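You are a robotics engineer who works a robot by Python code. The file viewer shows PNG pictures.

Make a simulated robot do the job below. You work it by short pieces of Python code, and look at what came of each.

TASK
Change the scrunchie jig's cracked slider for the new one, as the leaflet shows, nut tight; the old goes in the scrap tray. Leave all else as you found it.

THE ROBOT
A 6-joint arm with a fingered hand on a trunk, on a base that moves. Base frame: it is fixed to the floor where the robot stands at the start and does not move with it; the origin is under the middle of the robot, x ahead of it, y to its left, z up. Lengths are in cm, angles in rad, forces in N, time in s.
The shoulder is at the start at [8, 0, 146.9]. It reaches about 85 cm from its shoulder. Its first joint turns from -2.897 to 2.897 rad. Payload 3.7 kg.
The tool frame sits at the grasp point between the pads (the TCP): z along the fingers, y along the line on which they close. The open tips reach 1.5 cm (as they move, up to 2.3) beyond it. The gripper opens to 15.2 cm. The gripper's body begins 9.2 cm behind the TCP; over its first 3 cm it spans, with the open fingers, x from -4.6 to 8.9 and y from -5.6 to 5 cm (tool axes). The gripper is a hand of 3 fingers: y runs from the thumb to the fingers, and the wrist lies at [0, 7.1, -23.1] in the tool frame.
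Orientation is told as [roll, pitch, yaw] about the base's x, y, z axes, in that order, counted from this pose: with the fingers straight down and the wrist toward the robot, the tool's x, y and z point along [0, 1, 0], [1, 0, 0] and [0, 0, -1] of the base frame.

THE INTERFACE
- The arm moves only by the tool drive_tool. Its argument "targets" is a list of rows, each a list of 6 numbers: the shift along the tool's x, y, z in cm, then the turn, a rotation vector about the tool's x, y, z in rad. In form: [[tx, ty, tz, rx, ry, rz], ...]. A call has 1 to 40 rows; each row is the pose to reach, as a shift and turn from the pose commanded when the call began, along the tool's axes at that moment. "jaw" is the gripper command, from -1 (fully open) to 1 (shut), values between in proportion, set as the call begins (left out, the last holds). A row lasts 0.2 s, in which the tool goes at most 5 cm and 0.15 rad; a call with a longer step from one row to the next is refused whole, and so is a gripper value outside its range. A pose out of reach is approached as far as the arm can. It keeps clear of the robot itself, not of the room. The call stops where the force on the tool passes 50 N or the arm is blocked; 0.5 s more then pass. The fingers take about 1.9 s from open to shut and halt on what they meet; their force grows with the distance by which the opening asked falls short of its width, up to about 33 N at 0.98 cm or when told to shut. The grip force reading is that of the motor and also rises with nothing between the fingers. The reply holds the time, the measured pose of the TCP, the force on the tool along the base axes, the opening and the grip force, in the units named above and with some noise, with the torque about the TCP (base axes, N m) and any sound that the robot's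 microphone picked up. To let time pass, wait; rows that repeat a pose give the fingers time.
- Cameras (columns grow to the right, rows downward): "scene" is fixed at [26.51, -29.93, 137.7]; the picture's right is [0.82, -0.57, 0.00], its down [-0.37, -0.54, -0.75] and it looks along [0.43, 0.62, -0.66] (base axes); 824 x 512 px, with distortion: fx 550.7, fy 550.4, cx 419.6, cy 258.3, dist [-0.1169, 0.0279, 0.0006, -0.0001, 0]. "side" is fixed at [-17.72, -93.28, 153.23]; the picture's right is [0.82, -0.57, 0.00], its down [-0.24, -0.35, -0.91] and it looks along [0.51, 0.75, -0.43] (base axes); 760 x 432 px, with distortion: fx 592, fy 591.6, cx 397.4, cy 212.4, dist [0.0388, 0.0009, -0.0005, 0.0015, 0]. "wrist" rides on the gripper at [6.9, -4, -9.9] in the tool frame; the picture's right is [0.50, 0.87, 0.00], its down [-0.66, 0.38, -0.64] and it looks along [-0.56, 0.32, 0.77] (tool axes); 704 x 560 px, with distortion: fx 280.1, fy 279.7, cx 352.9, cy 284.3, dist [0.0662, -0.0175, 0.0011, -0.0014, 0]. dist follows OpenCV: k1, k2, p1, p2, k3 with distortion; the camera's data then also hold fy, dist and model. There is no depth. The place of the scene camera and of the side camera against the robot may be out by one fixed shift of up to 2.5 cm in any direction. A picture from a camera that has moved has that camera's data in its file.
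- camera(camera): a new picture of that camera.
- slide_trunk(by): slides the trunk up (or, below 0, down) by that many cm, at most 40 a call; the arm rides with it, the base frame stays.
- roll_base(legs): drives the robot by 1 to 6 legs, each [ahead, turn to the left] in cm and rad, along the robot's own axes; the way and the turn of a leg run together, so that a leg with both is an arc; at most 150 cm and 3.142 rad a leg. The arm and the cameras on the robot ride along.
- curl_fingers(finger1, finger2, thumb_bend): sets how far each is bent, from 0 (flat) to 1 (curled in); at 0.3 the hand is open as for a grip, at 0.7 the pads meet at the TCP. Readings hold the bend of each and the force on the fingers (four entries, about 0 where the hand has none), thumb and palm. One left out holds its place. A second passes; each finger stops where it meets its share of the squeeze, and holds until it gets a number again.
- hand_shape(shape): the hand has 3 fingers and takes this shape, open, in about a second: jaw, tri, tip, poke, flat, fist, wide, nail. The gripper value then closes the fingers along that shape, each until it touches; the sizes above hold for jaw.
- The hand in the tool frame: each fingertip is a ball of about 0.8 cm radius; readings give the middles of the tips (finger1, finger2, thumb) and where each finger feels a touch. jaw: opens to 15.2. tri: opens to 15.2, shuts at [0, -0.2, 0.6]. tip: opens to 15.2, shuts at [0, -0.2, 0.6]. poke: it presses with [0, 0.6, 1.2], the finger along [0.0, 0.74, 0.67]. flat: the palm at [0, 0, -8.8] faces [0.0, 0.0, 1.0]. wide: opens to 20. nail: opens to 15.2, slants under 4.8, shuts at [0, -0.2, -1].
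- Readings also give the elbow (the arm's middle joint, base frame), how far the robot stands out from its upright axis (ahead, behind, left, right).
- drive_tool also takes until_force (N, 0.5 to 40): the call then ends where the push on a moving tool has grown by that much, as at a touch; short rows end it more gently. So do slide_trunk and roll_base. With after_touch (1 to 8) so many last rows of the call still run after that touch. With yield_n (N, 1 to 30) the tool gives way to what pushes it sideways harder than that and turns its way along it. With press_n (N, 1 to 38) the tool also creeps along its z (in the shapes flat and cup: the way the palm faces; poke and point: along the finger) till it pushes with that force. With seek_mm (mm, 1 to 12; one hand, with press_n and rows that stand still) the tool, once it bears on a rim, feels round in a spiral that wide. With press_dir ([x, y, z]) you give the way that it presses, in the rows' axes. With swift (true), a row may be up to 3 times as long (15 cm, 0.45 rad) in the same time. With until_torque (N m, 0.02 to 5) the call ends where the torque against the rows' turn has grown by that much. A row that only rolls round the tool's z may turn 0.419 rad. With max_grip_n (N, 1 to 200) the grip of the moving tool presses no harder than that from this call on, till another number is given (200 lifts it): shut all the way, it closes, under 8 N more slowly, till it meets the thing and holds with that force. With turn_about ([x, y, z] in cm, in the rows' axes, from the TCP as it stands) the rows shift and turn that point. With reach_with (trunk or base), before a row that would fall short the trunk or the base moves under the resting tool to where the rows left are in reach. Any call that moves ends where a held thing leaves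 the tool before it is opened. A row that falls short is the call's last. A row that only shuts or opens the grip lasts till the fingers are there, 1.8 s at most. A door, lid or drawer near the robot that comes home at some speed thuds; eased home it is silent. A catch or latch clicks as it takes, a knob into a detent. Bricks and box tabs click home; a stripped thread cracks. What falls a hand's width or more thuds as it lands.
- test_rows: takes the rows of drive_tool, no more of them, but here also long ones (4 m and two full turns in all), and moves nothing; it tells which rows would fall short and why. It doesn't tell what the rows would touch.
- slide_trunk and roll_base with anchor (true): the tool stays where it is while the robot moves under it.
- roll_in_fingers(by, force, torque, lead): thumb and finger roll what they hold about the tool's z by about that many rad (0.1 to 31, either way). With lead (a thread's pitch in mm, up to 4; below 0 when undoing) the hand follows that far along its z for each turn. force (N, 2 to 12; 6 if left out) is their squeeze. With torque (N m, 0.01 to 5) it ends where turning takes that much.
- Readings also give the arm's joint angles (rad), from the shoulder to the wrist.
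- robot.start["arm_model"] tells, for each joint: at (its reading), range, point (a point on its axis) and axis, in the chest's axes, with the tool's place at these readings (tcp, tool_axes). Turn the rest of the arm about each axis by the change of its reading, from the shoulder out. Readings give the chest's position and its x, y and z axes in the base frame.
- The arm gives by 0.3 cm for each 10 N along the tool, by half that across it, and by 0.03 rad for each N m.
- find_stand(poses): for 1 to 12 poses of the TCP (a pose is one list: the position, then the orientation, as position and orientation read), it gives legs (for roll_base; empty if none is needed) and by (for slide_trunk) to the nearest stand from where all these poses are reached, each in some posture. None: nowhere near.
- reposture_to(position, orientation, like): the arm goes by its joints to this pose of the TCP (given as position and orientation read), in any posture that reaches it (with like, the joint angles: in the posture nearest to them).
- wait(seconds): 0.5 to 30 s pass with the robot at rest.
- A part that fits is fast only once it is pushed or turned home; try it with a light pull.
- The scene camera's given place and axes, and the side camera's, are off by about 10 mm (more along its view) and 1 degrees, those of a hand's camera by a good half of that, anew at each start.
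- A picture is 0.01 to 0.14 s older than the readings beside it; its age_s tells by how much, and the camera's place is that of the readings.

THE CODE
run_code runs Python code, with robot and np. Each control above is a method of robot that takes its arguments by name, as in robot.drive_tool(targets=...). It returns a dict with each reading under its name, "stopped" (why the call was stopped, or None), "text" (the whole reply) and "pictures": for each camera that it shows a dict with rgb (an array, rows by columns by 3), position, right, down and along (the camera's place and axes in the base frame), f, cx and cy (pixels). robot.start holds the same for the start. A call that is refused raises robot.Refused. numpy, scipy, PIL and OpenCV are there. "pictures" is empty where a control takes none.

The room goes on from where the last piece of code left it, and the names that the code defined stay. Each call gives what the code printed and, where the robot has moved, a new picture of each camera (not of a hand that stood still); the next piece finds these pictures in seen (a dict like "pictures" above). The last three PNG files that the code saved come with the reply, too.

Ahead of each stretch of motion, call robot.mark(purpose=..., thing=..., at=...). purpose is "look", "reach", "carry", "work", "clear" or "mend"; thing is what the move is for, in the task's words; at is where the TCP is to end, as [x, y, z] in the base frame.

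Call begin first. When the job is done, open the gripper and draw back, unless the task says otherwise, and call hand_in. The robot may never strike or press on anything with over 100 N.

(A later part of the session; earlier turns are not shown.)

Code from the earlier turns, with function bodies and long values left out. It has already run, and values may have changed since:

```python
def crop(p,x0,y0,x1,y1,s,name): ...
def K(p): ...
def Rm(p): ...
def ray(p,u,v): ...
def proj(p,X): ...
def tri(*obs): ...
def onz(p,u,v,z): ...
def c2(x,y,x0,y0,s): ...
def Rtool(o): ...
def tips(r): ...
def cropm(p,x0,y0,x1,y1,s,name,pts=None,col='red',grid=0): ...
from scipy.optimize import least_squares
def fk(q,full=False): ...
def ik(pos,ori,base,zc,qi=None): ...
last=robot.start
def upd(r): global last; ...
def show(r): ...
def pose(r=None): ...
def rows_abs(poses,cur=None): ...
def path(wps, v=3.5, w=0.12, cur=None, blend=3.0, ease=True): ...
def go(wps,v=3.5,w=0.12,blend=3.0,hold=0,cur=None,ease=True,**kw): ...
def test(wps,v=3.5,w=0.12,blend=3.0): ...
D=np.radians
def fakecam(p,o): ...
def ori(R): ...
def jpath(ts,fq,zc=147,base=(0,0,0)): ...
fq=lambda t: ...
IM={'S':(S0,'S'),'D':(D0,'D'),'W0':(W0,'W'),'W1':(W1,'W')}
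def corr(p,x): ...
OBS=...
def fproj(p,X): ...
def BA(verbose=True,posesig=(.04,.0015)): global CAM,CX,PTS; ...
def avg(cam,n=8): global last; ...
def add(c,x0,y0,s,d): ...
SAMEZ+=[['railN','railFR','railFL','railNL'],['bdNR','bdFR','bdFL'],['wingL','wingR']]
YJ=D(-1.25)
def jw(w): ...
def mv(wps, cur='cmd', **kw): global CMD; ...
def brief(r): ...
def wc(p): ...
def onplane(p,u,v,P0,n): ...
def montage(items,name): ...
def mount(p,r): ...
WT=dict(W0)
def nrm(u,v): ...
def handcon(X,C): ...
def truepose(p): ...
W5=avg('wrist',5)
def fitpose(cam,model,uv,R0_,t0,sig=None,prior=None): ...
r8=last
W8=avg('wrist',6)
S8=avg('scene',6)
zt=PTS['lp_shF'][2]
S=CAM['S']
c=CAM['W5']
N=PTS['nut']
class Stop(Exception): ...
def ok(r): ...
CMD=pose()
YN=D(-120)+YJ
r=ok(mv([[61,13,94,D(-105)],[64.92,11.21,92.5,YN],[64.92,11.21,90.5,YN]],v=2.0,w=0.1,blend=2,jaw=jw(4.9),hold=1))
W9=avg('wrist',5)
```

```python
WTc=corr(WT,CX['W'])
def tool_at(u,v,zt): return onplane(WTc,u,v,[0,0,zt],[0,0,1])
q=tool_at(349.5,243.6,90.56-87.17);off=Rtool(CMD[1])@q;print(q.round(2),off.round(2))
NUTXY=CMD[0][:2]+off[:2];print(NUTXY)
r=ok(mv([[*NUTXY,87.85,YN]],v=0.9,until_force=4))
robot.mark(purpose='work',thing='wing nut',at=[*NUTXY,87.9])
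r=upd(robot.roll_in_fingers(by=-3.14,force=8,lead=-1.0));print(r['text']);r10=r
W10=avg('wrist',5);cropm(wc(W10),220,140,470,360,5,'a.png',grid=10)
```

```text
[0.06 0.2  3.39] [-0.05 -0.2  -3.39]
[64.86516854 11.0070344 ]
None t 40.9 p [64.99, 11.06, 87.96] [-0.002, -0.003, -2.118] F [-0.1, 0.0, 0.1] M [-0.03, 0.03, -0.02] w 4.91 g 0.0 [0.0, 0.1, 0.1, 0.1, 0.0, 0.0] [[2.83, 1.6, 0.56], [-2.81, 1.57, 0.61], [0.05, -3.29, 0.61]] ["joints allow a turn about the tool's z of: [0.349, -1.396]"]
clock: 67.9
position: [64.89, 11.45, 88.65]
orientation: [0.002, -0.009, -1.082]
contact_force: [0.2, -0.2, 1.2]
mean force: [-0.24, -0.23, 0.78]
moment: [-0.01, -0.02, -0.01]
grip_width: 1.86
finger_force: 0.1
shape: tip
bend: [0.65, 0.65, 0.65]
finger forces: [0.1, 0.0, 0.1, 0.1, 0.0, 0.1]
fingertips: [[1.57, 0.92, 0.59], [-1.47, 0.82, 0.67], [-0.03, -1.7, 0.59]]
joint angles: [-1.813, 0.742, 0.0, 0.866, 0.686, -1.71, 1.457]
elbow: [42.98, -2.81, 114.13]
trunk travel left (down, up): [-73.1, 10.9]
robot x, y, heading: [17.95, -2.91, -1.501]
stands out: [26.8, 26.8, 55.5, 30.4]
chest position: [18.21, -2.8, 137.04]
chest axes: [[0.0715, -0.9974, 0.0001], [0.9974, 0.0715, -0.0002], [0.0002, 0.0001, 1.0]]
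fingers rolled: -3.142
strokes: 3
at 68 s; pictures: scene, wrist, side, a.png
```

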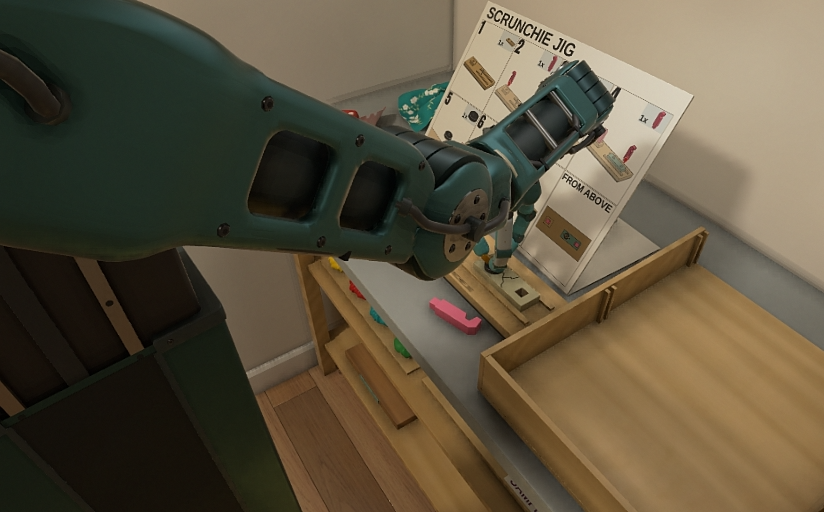

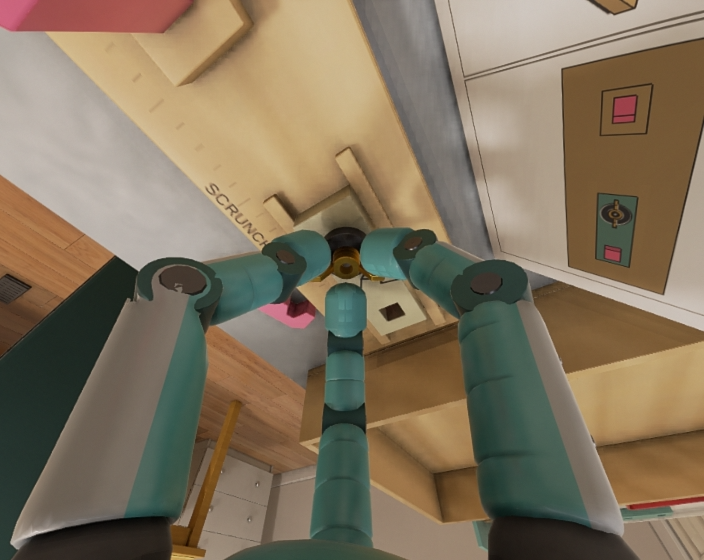

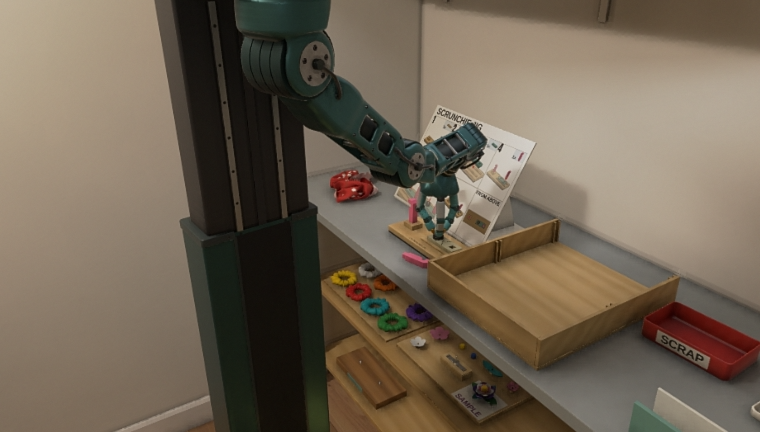

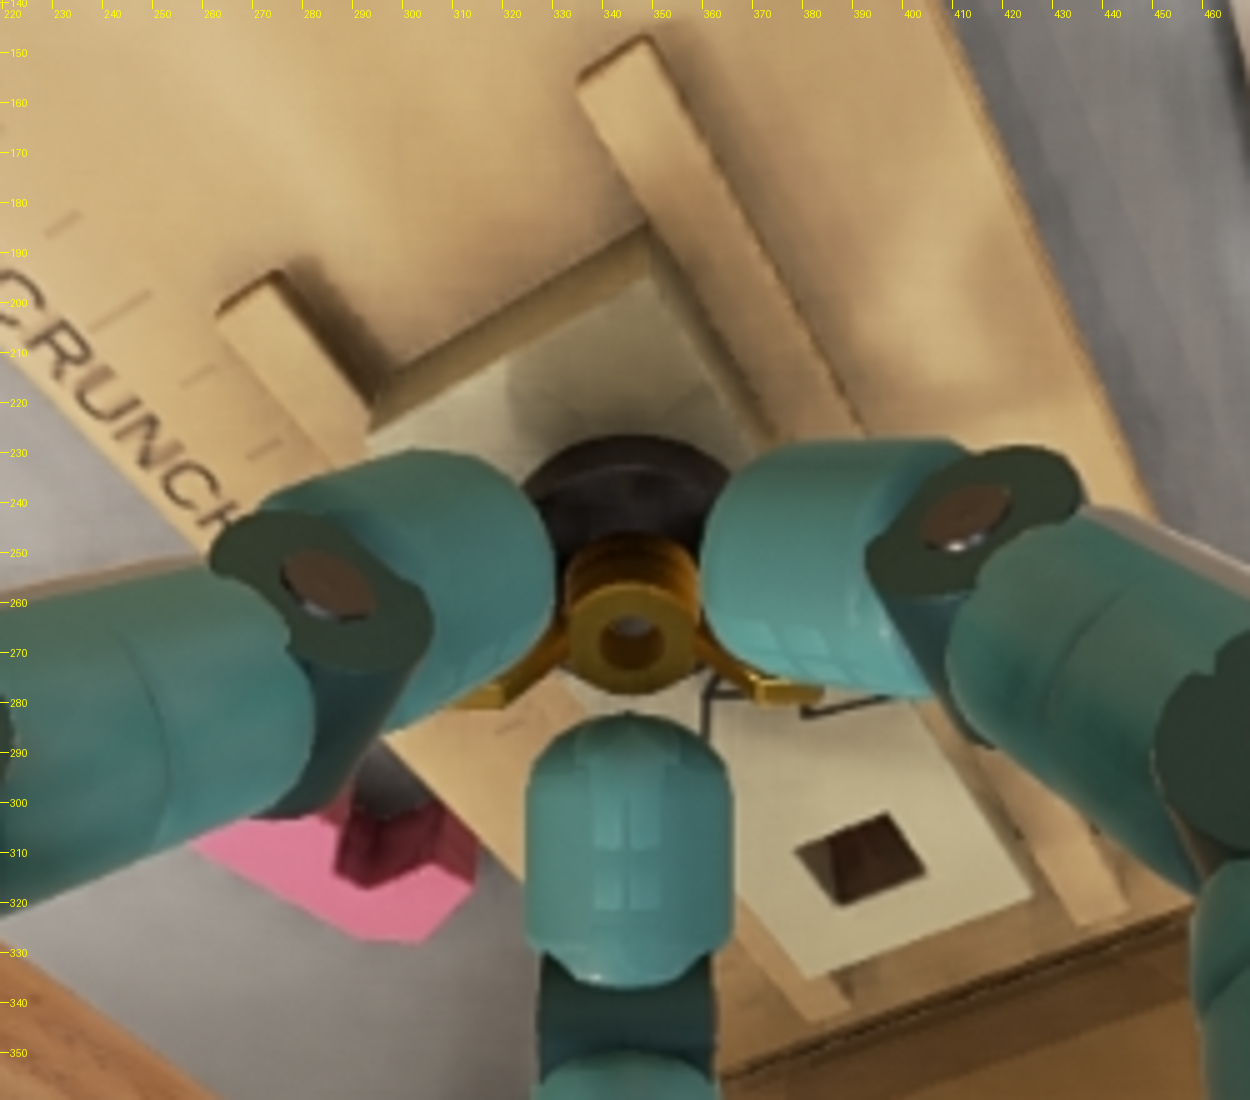

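```python
S10=avg('scene',6);D10=avg('side',6)
montage([(S8,455,235,570,345,6),(S10,455,235,570,345,6)],'a.png')
def pnp(p,obs,prior=(.15,.003)):
    c0=wc(p);X=np.array([PTS[n] for n in obs]);uv=np.array(list(obs.values()),float)
    f=lambda x:np.r_[((fproj(corr(c0,x),X)-uv)/.6).ravel(),x[:3]/prior[0],x[3:]/prior[1]]
    s=least_squares(f,np.zeros(6));c=corr(c0,s.x)
    print('pnp shift',(c['position']-c0['position']).round(2),'res',np.abs(s.fun[:-6]*.6).max().round(1));return c
def cc(x0,y0,s,d): return {n:c2(*xy,x0,y0,s) for n,xy in d.items()}
c10=pnp(W10,cc(220,140,5,{'sl_FL':(651,277),'sl_NL':(367,442),'sl_FR':(1035,896),'sl_NR':(806,979),'so_FL':(888,812),'so_FR':(929,872),'so_NL':(793,851),'so_NR':(839,907),'railFL':(576,86),'railNL':(216,319),'railFR':(1079,927),'crack2':(806,714)}))
def onaxis(c,u,v,xy):
    o,d=ray(c,u,v);t=np.dot(np.array(xy)-o[:2],d[:2])/np.dot(d[:2],d[:2]);P_=o+t*d;return P_
print(onaxis(c10,*c2(631,638,220,140,5),PTS['stud'][:2]).round(2),PTS['nut'].round(2))
montage([(W9,325,220,375,265,14),(W10,320,240,370,285,14)],'b.png')
print(truepose(W10),r10['position'])
```

```text
pnp shift [ 0.03  0.03 -0.01] res 0.9
[64.9  11.21 87.16] [64.92 11.21 87.17]
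(array([64.91484939, 11.35449985, 88.62340154]), array([ 0.00317789, -0.00874688, -1.07986557])) [64.89, 11.45, 88.65]
at 68 s; pictures: a.png, t.png, b.png
```

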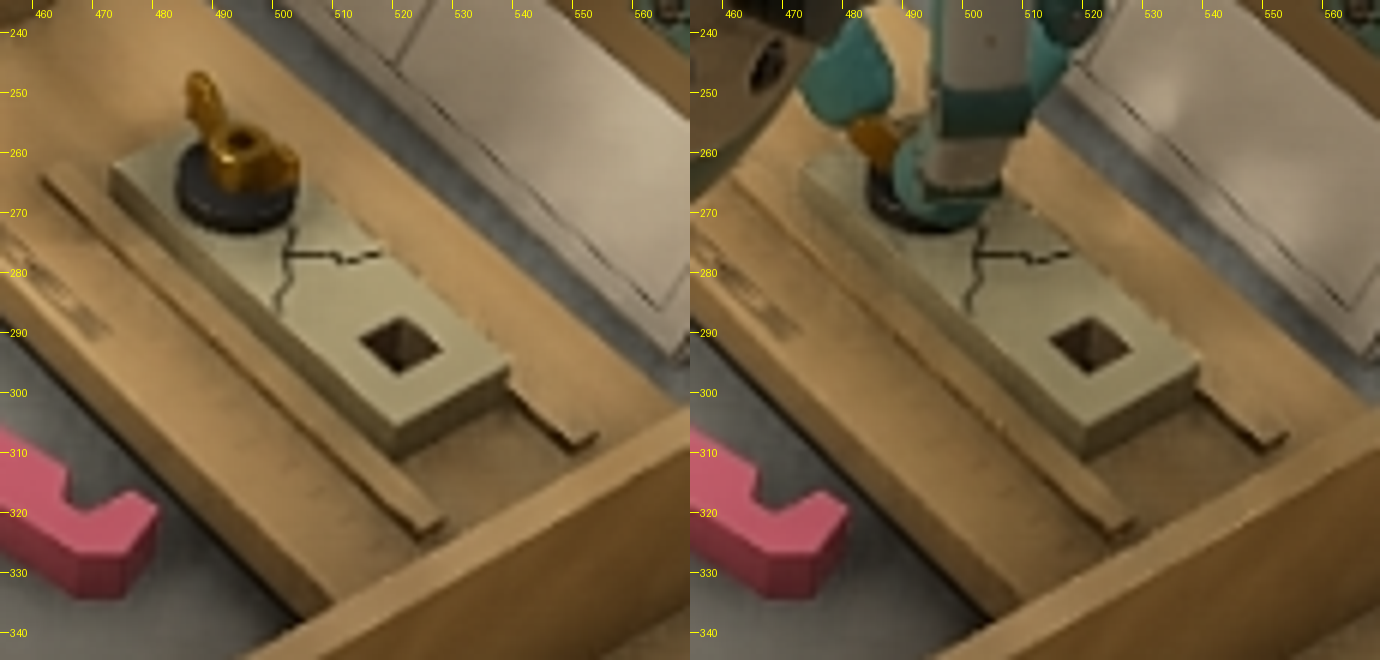

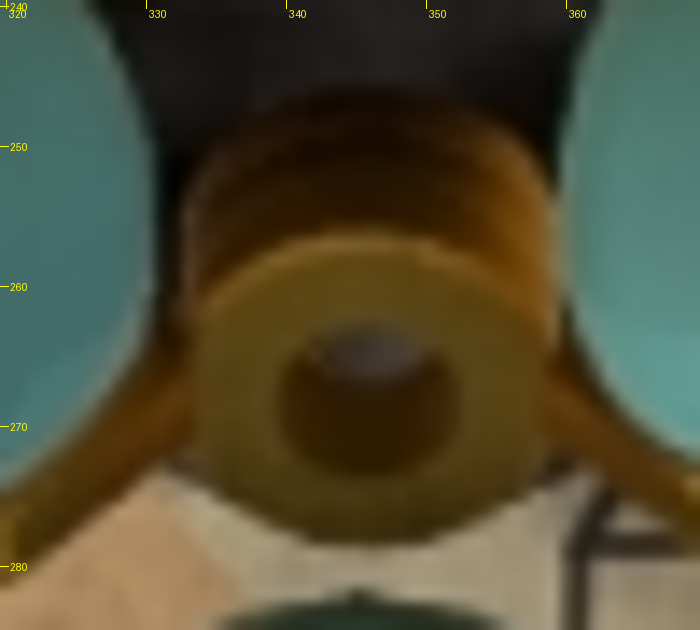

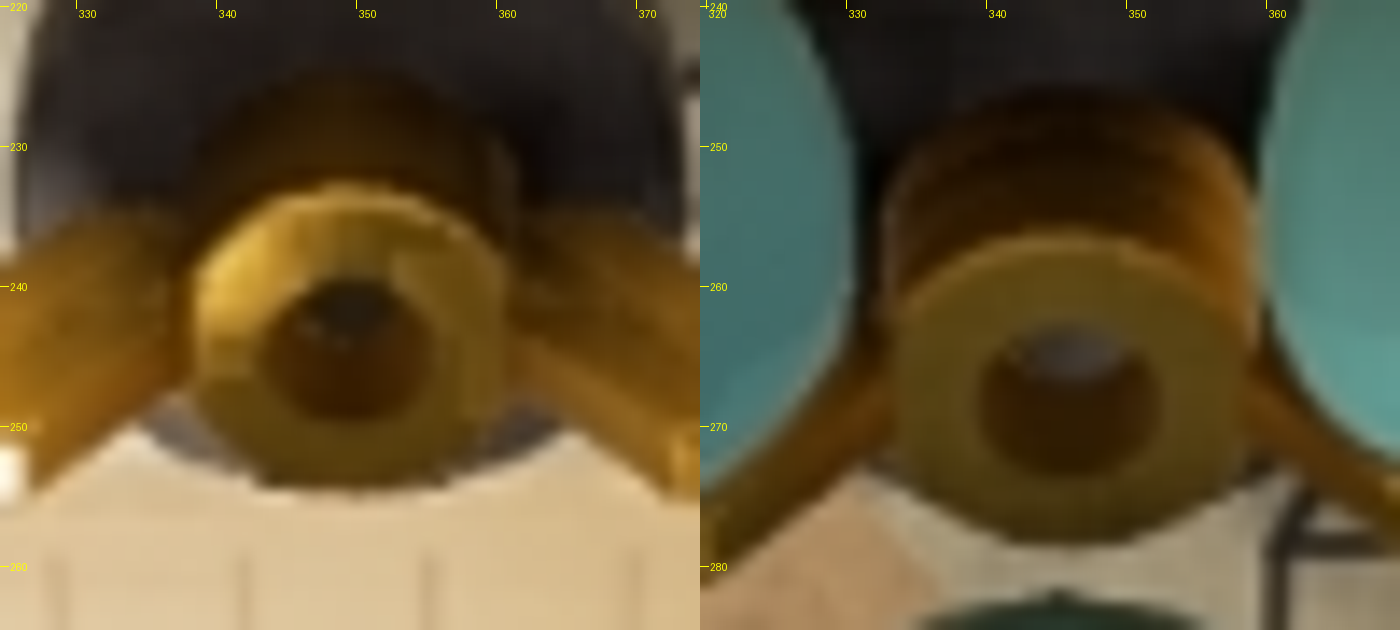

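```python
CMD=pose(r10)
q=tool_at(346.1,267.7,88.62-87.16);off=Rtool(CMD[1])@q;print('nut in tool',q.round(2),off.round(2))
AX_=CMD[0][:2]+off[:2]; ZN=CMD[0][2]+off[2]   # stud axis and hub top, in the frame of the commands
print(AX_,ZN)
r=ok(upd(robot.curl_fingers(finger1=0.53,finger2=0.53)))
YC=CMD[1][2]
def crank(tip,th0,turns,ztip0,ztip1,rho=1.58,n_per=20,lead=None,**kw):
    global CMD
    o=np.array([0,0,YC]);t=Rtool(o)@np.array(tip);n=int(round(abs(turns)*n_per));ps=list(lead or [])
    for i in range(0 if lead is None else 1,n+1):
        th=th0+2*np.pi*turns*i/n;z=ztip0+(ztip1-ztip0)*i/n
        ps.append((np.array([AX_[0]+rho*np.cos(th),AX_[1]+rho*np.sin(th),z])-t,o))
    r=upd(robot.drive_tool(targets=rows_abs(ps,CMD),**kw))
    CMD=(ps[-1][0],o) if r['stopped'] is None else pose(r)
    return r,th0+2*np.pi*turns
TIP=np.array(r['fingertips'][2]);print('thumb',TIP)
robot.mark(purpose='work',thing='wing nut',at=[*AX_,88.3])
r,TH=crank(TIP,D(112),1.0,ZN+.45,ZN+.55,until_force=6);brief(r)
W11=avg('wrist',5);cropm(wc(W11),220,140,470,360,5,'a.png',grid=10)
```

```text
nut in tool [-0.18  0.15  1.46] [-0.07 -0.23 -1.46]
[64.81660665 11.22146025] 87.19109958000418
None t 69.2 p [64.89, 11.45, 88.67] [0.002, -0.009, -1.082] F [-0.5, 0.6, 0.7] M [-0.02, -0.02, -0.01] w 3.34 g 0.0 [0.0, 0.1, 0.0, 0.0, 0.0, 0.1] [[3.29, 1.92, 0.66], [-3.23, 1.86, 0.65], [-0.03, -1.7, 0.59]] ['mean force: [0.14, -0.12, -0.04]']
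thumb [-0.03 -1.7   0.59]
None t 73.7 p [65.07, 11.11, 88.25] [-0.001, 0.0, -1.081] F [2.6, 0.3, 0.5] M [-0.01, -0.01, -0.05] w 3.42 g 1.2 [0.0, 0.0, 0.0, 0.0, 1.9, 0.1] [[3.52, 2.0, 0.59], [-3.54, 2.03, 0.58], [-0.01, -1.52, 0.51]] ['touch: [-, -, [-0.47, -1.46, 0.54]]', "joints allow a turn about the tool's z of: [1.396, -0.349]"]
at 74 s; pictures: scene, wrist, side, a.png
```

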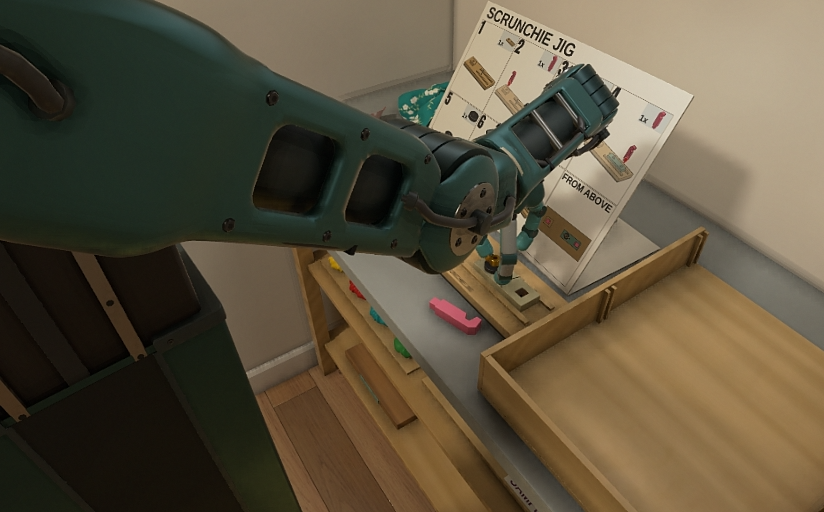

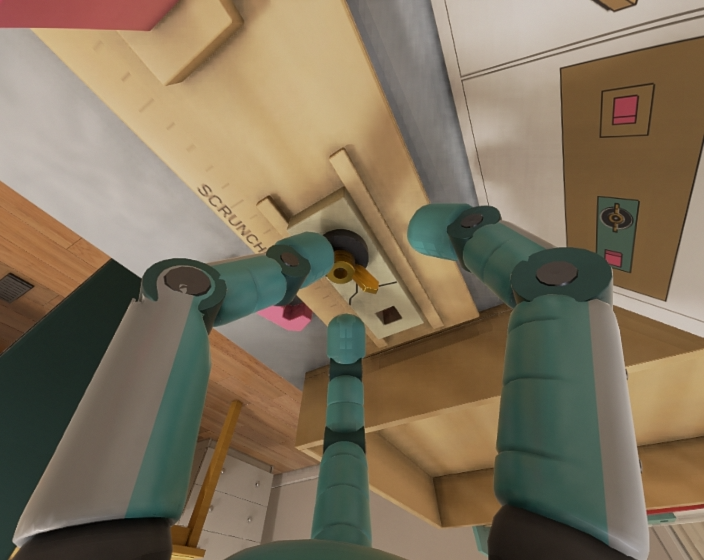

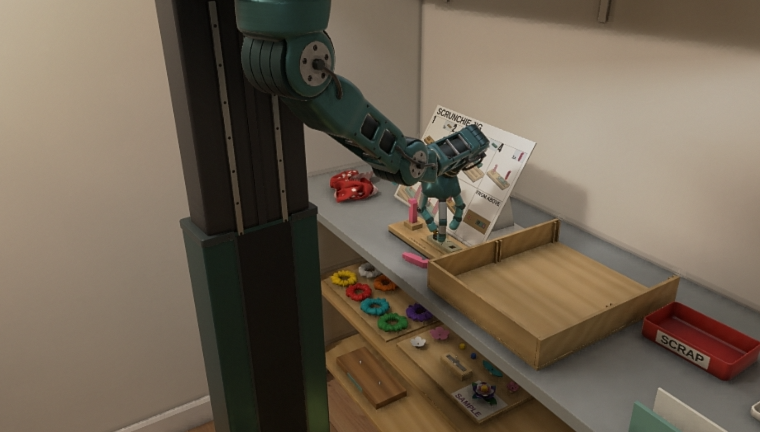

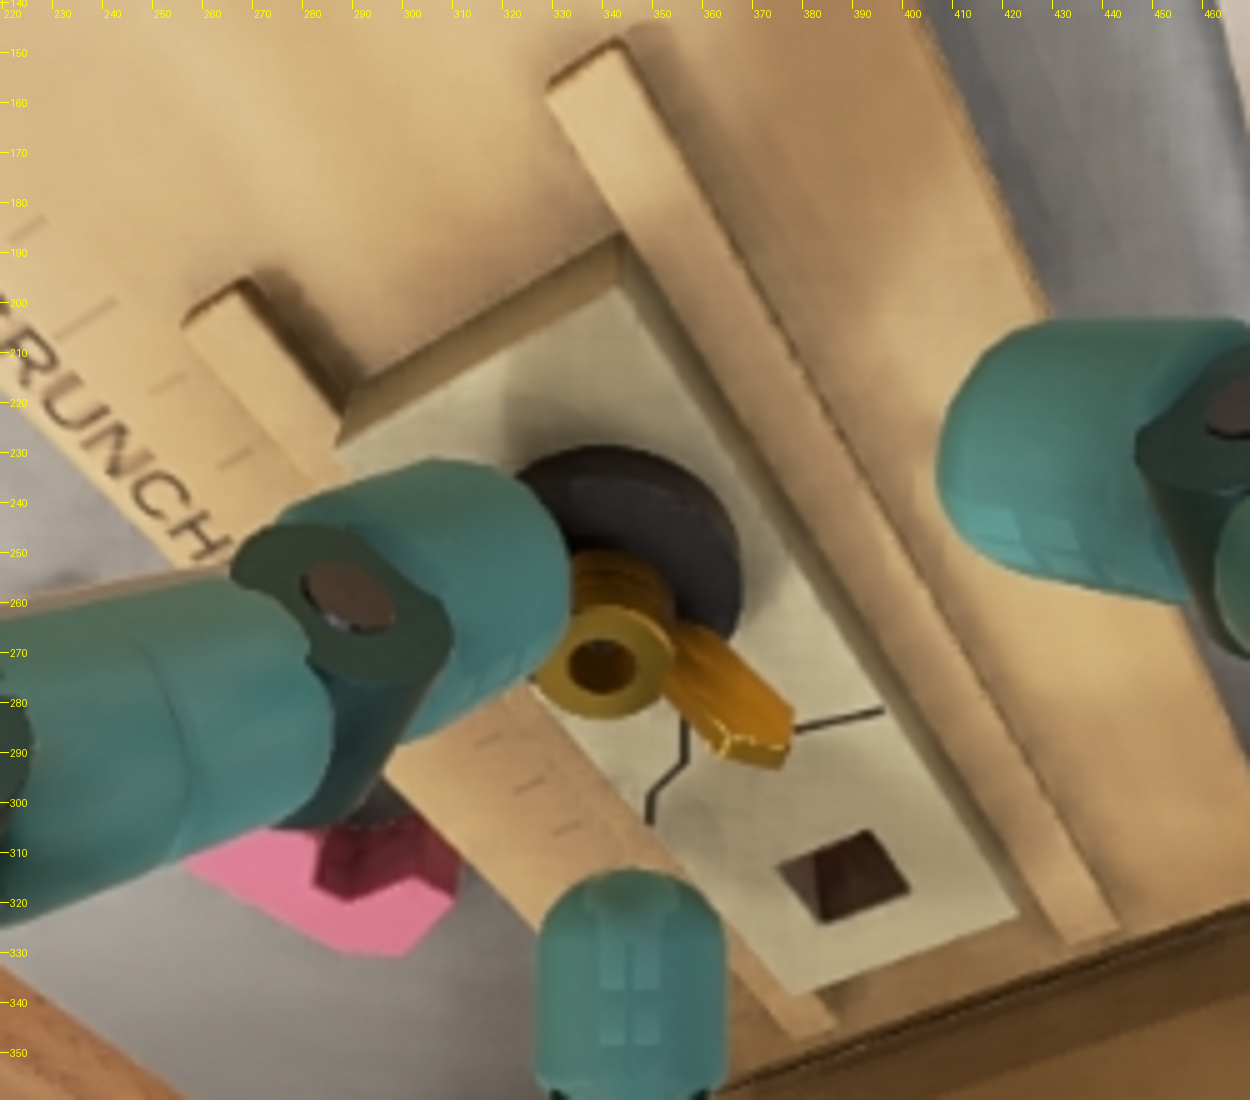

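```python
c11=pnp(W11,cc(220,140,5,{'sl_FL':(617,286),'sl_NL':(333,450),'sl_FR':(1021,912),'sl_NR':(790,996),'so_FL':(869,829),'so_FR':(912,889),'so_NL':(776,869),'so_NR':(823,924),'railFL':(545,94),'railNL':(181,325),'railFR':(1066,945),'crack3':(884,711),'crack4':(651,824)}))
h=onaxis(c11,*c2(603,665,220,140,5),PTS['stud'][:2]);print(h.round(2))
w=onz(c11,*c2(754,756,220,140,5),h[2]+.89)-h;print('wing',w,np.degrees(np.arctan2(w[1],w[0])))
r11=last;print('thumb',tips(r11)[2]-h)
montage([(W10,320,240,370,290,14),(W11,315,243,365,293,14)],'b.png')
```

```text
pnp shift [ 0.   -0.11  0.05] res 1.0
[64.92 11.19 87.34]
wing [ 0.99831919 -1.06152414  0.89287277] -46.75753220758793
thumb [-0.57603331  1.25482309  0.40288303]
at 74 s; pictures: t.png, b.png
```

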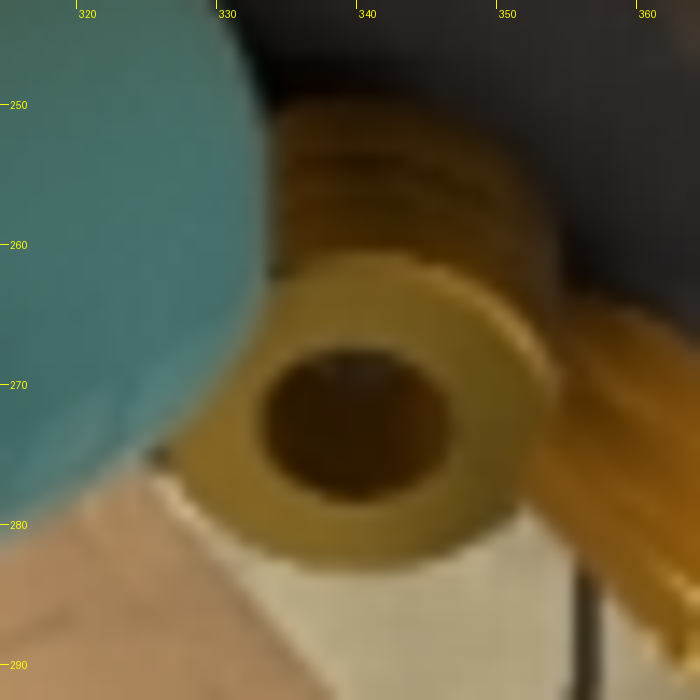

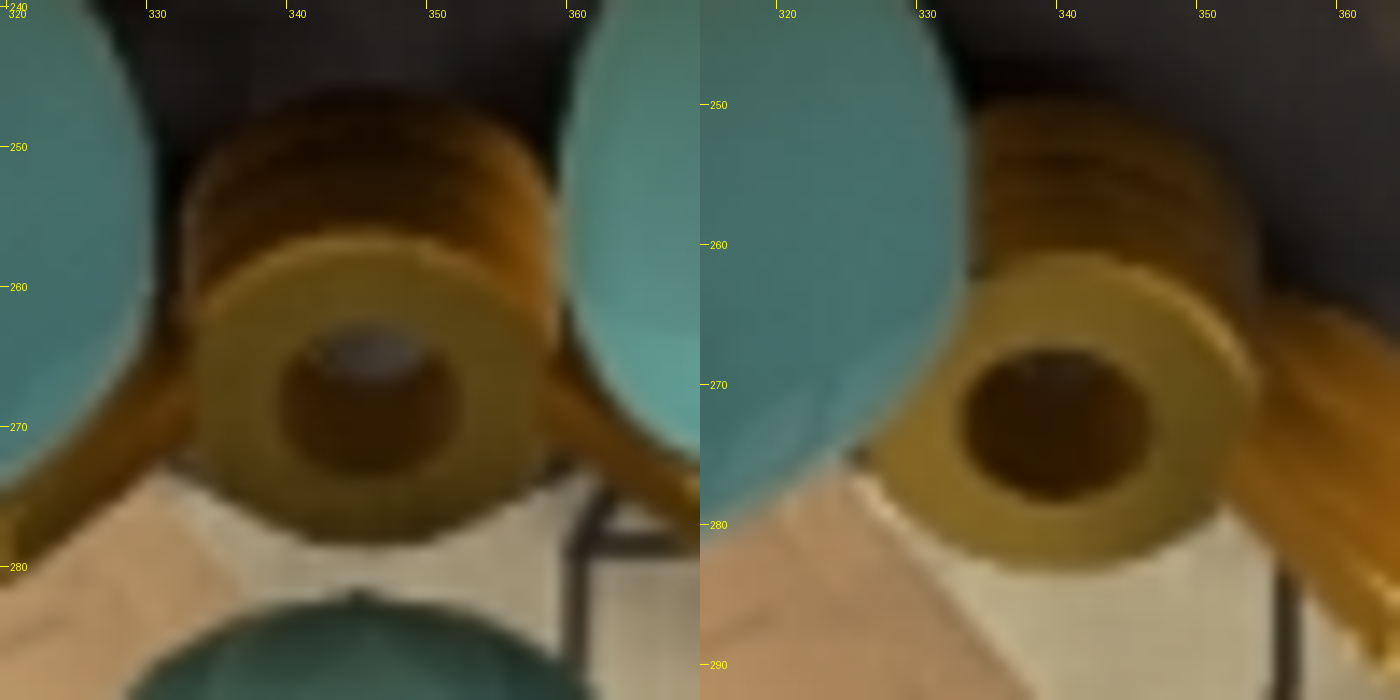

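```python
AX_=np.array([64.86,11.22]);TIP=np.array([-.02,-1.6,.55])
r,TH=crank(TIP,TH,1.0,ZN+.58,ZN+.73,lead=[],until_force=6);brief(r);r12=r
W12=avg('wrist',5);cropm(wc(W12),220,140,470,360,5,'a.png',grid=10)
```

```text
stopped in row 11: the force on the tool changed by as much as was asked; the commanded pose now lies on the row's line, as far along as the tool got t 76.3 p [65.25, 8.04, 88.21] [-0.015, 0.003, -1.076] F [0.8, 1.3, -0.5] M [-0.04, -0.03, -0.01] w 3.54 g 0.0 [0.0, 0.0, 0.0, 0.1, 0.0, 0.0] [[3.52, 2.0, 0.59], [-3.54, 2.03, 0.58], [-0.01, -1.67, 0.53]] ["joints allow a turn about the tool's z of: [1.571, -0.524]", "stopped in row 11: the force on the tool changed by as much as was asked; the commanded pose now lies on the row's line, as far along as the tool got"]
at 76 s; pictures: scene, wrist, side, a.png
```

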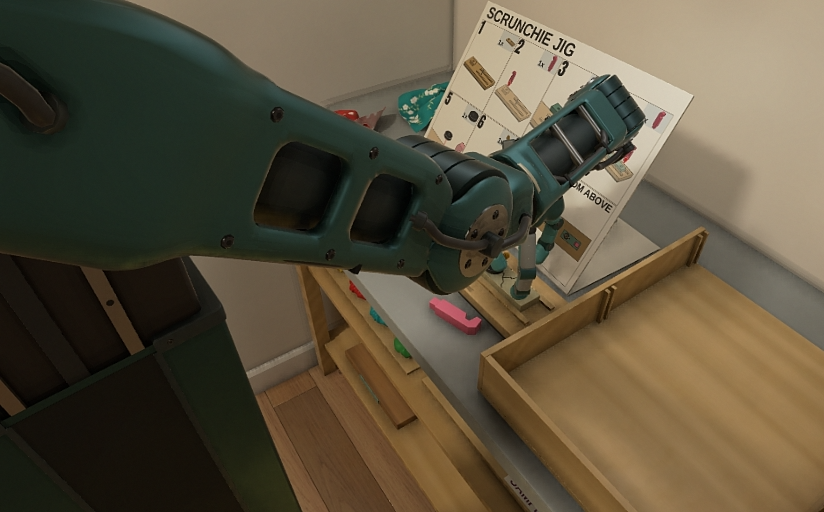

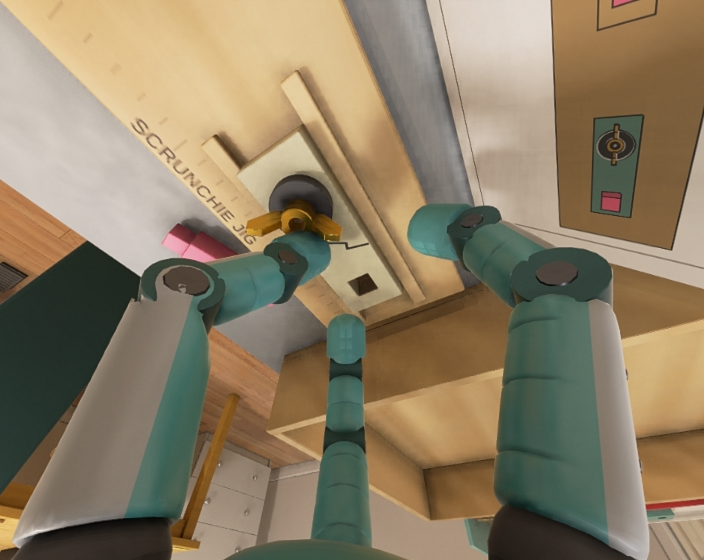

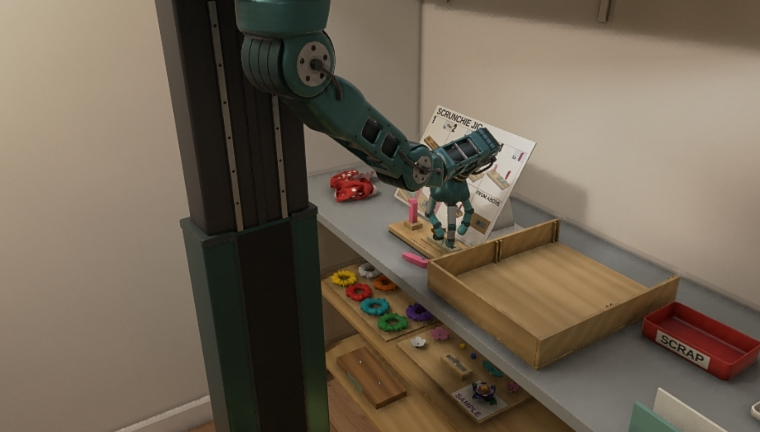

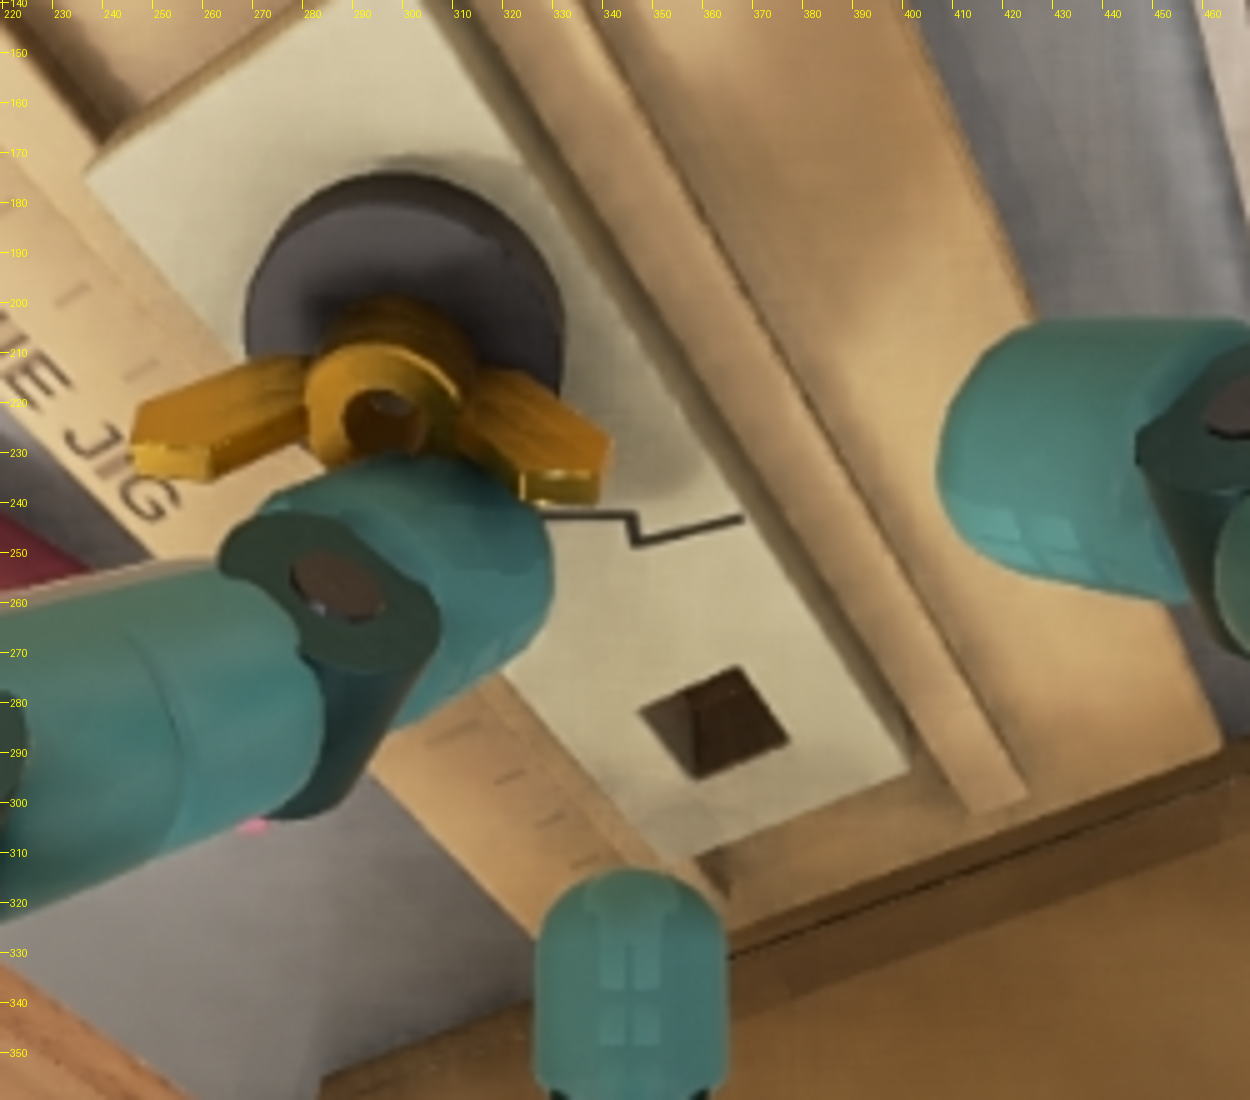

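```python
c12=pnp(W12,cc(220,140,5,{'sl_NL':(83,177),'sl_FR':(912,770),'so_FL':(738,664),'so_FR':(792,741),'so_NL':(638,711),'so_NR':(698,780),'railFR':(970,816),'crack3':(745,519),'crack2':(637,545),'bdFR':(1224,748)}))
h=onaxis(c12,*c2(381,422,220,140,5),PTS['stud'][:2]);print(h.round(2))
w1=onz(c12,*c2(561,490,220,140,5),h[2]+.89);w2=onz(c12,*c2(172,463,220,140,5),h[2]+.89);w=w1-w2;print('wings',(w1+w2)/2,np.linalg.norm(w),np.degrees(np.arctan2(w[1],w[0])))
print('thumb',tips(r12)[2]-h, truepose(W12))
montage([(W12,270,195,325,245,14)],'b.png')
```

```text
pnp shift [ 0.08 -0.03 -0.  ] res 0.9
[64.89 11.22 87.39]
wings [64.945 11.215 88.28 ] 2.9387412271242948 -35.58300672200544
thumb [-0.45240109 -1.71914747  0.29490654] (array([65.19159814,  8.10902618, 88.19463667]), array([-0.01415031,  0.00361292, -1.07465568]))
at 76 s; pictures: t.png, b.png
```

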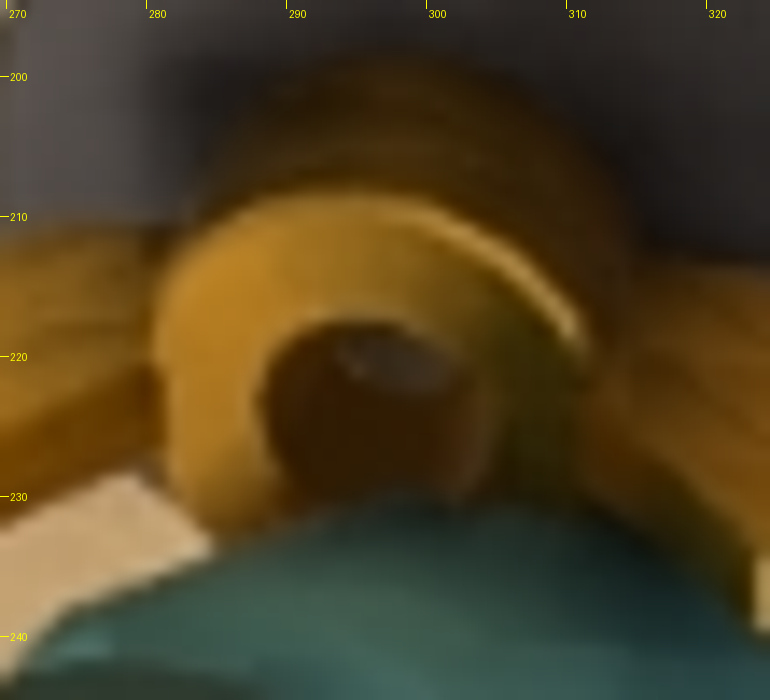

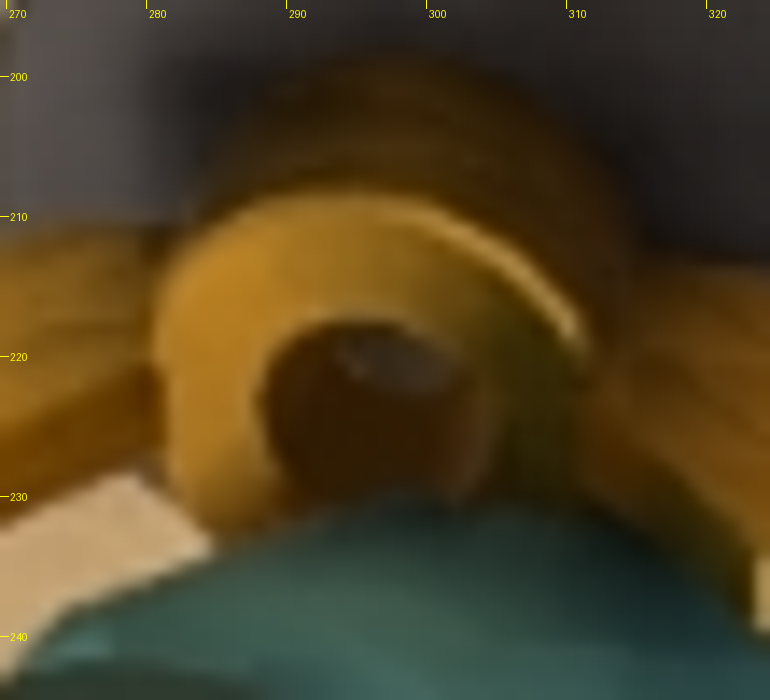

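```python
def yawrange(p,base,zc,y0=-90):
    q,e=ik(p,[0,0,D(y0)],base,zc);out=[]
    for s in (-1,1):
        qq=q;y=y0
        while abs(y-y0)<150:
            q2,e=ik(p,[0,0,D(y+s*2)],base,zc,qq)
            if e>0.01 or q2[3]<0.2 or q2[5]<-1.98 or abs(q2[6])>2.97: break
            qq=q2;y+=s*2
        out.append((y,qq.tolist()))
    return out
for zc in (141,139,137,135,133): print(zc,yawrange([64.9,11.2,87.9],(18.1,-2.8,-1.5),zc))
```

```text
141 [(-146, [-1.92, 0.44, 0.0, 1.23, 0.13, -0.99, 2.93]), (-56, [-1.81, 0.92, 0.0, 0.31, 0.67, -1.48, 1.14])]
139 [(-146, [-1.92, 0.44, 0.0, 1.31, 0.13, -1.06, 2.95]), (-46, [-1.82, 0.99, 0.0, 0.24, 0.62, -1.57, 1.01])]
137 [(-146, [-1.92, 0.45, 0.0, 1.37, 0.12, -1.14, 2.96]), (-38, [-1.83, 0.97, 0.0, 0.36, 0.58, -1.73, 0.97])]
135 [(-146, [-1.92, 0.46, 0.0, 1.43, 0.12, -1.21, 2.97]), (-28, [-1.84, 1.03, 0.0, 0.31, 0.51, -1.82, 0.84])]
133 [(-146, [-1.92, 0.47, 0.0, 1.49, 0.12, -1.27, 2.97]), (-18, [-1.86, 1.07, 0.0, 0.3, 0.44, -1.92, 0.7])]
at 76 s; pictures: none, as the robot has not moved
```

```python
q=None
for y in range(-144,-20,20):
    q,e=ik([64.9,11.2,87.9],[0,0,D(y)],(18.1,-2.8,-1.5),133,q);print(y,q,e)
CMD=pose()
AX_=np.array([64.92,11.2])
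robot.mark(purpose='reach',thing='wing nut',at=[*AX_,87.9])
p=CMD[0]
r=ok(mv([[p[0],p[1],90.3,D(-63)],[*AX_,91.9,D(-125.6)]],v=1.2,w=.14,blend=1.2))
r=ok(upd(robot.drive_tool(targets=[[0]*6],jaw=jw(4.9))))
W13=avg('wrist',5);cropm(wc(W13),280,190,420,290,8,'a.png',[[*truepose(W13)[0][:2],87.39]],grid=10);print(truepose(W13))
```

```text
-144 [-1.91  0.47  0.    1.49  0.14 -1.28  2.93] 0.0
-124 [-1.86  0.5   0.    1.43  0.39 -1.35  2.56] 0.0
-104 [-1.83  0.56  0.    1.33  0.57 -1.49  2.21] 0.0
-84 [-1.81  0.64  0.    1.19  0.68 -1.64  1.89] 0.0
-64 [-1.81  0.73  0.    1.01  0.71 -1.8   1.57] 0.0
-44 [-1.82  0.84  0.    0.79  0.65 -1.92  1.23] 0.0
-24 [-1.85  0.98  0.    0.49  0.5  -1.97  0.85] 0.0
None t 79.0 p [65.05, 11.24, 91.9] [0.002, 0.004, -2.196] F [0.6, 0.7, -0.1] M [-0.01, 0.03, 0.0] w 3.54 g 0.0 [0.0, 0.1, 0.0, 0.0, 0.1, 0.0] [[3.52, 2.0, 0.59], [-3.54, 2.03, 0.58], [-0.01, -1.67, 0.53]] ["joints allow a turn about the tool's z of: [0.349, -1.92]"]
None t 79.6 p [65.08, 11.21, 91.89] [0.002, 0.003, -2.196] F [-0.3, -0.7, 0.3] M [0.0, 0.03, 0.03] w 4.86 g 0.0 [0.0, 0.0, 0.0, 0.0, 0.0, 0.1] [[2.94, 1.74, 0.65], [-2.91, 1.59, 0.64], [0.09, -3.23, 0.54]] ['mean force: [-0.23, 0.24, 0.06]', "joints allow a turn about the tool's z of: [0.349, -1.92]"]
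(array([64.93577187, 11.33232423, 91.87183911]), array([ 0.00250691,  0.00271522, -2.19393923]))
at 80 s; pictures: scene, wrist, side, a.png
```

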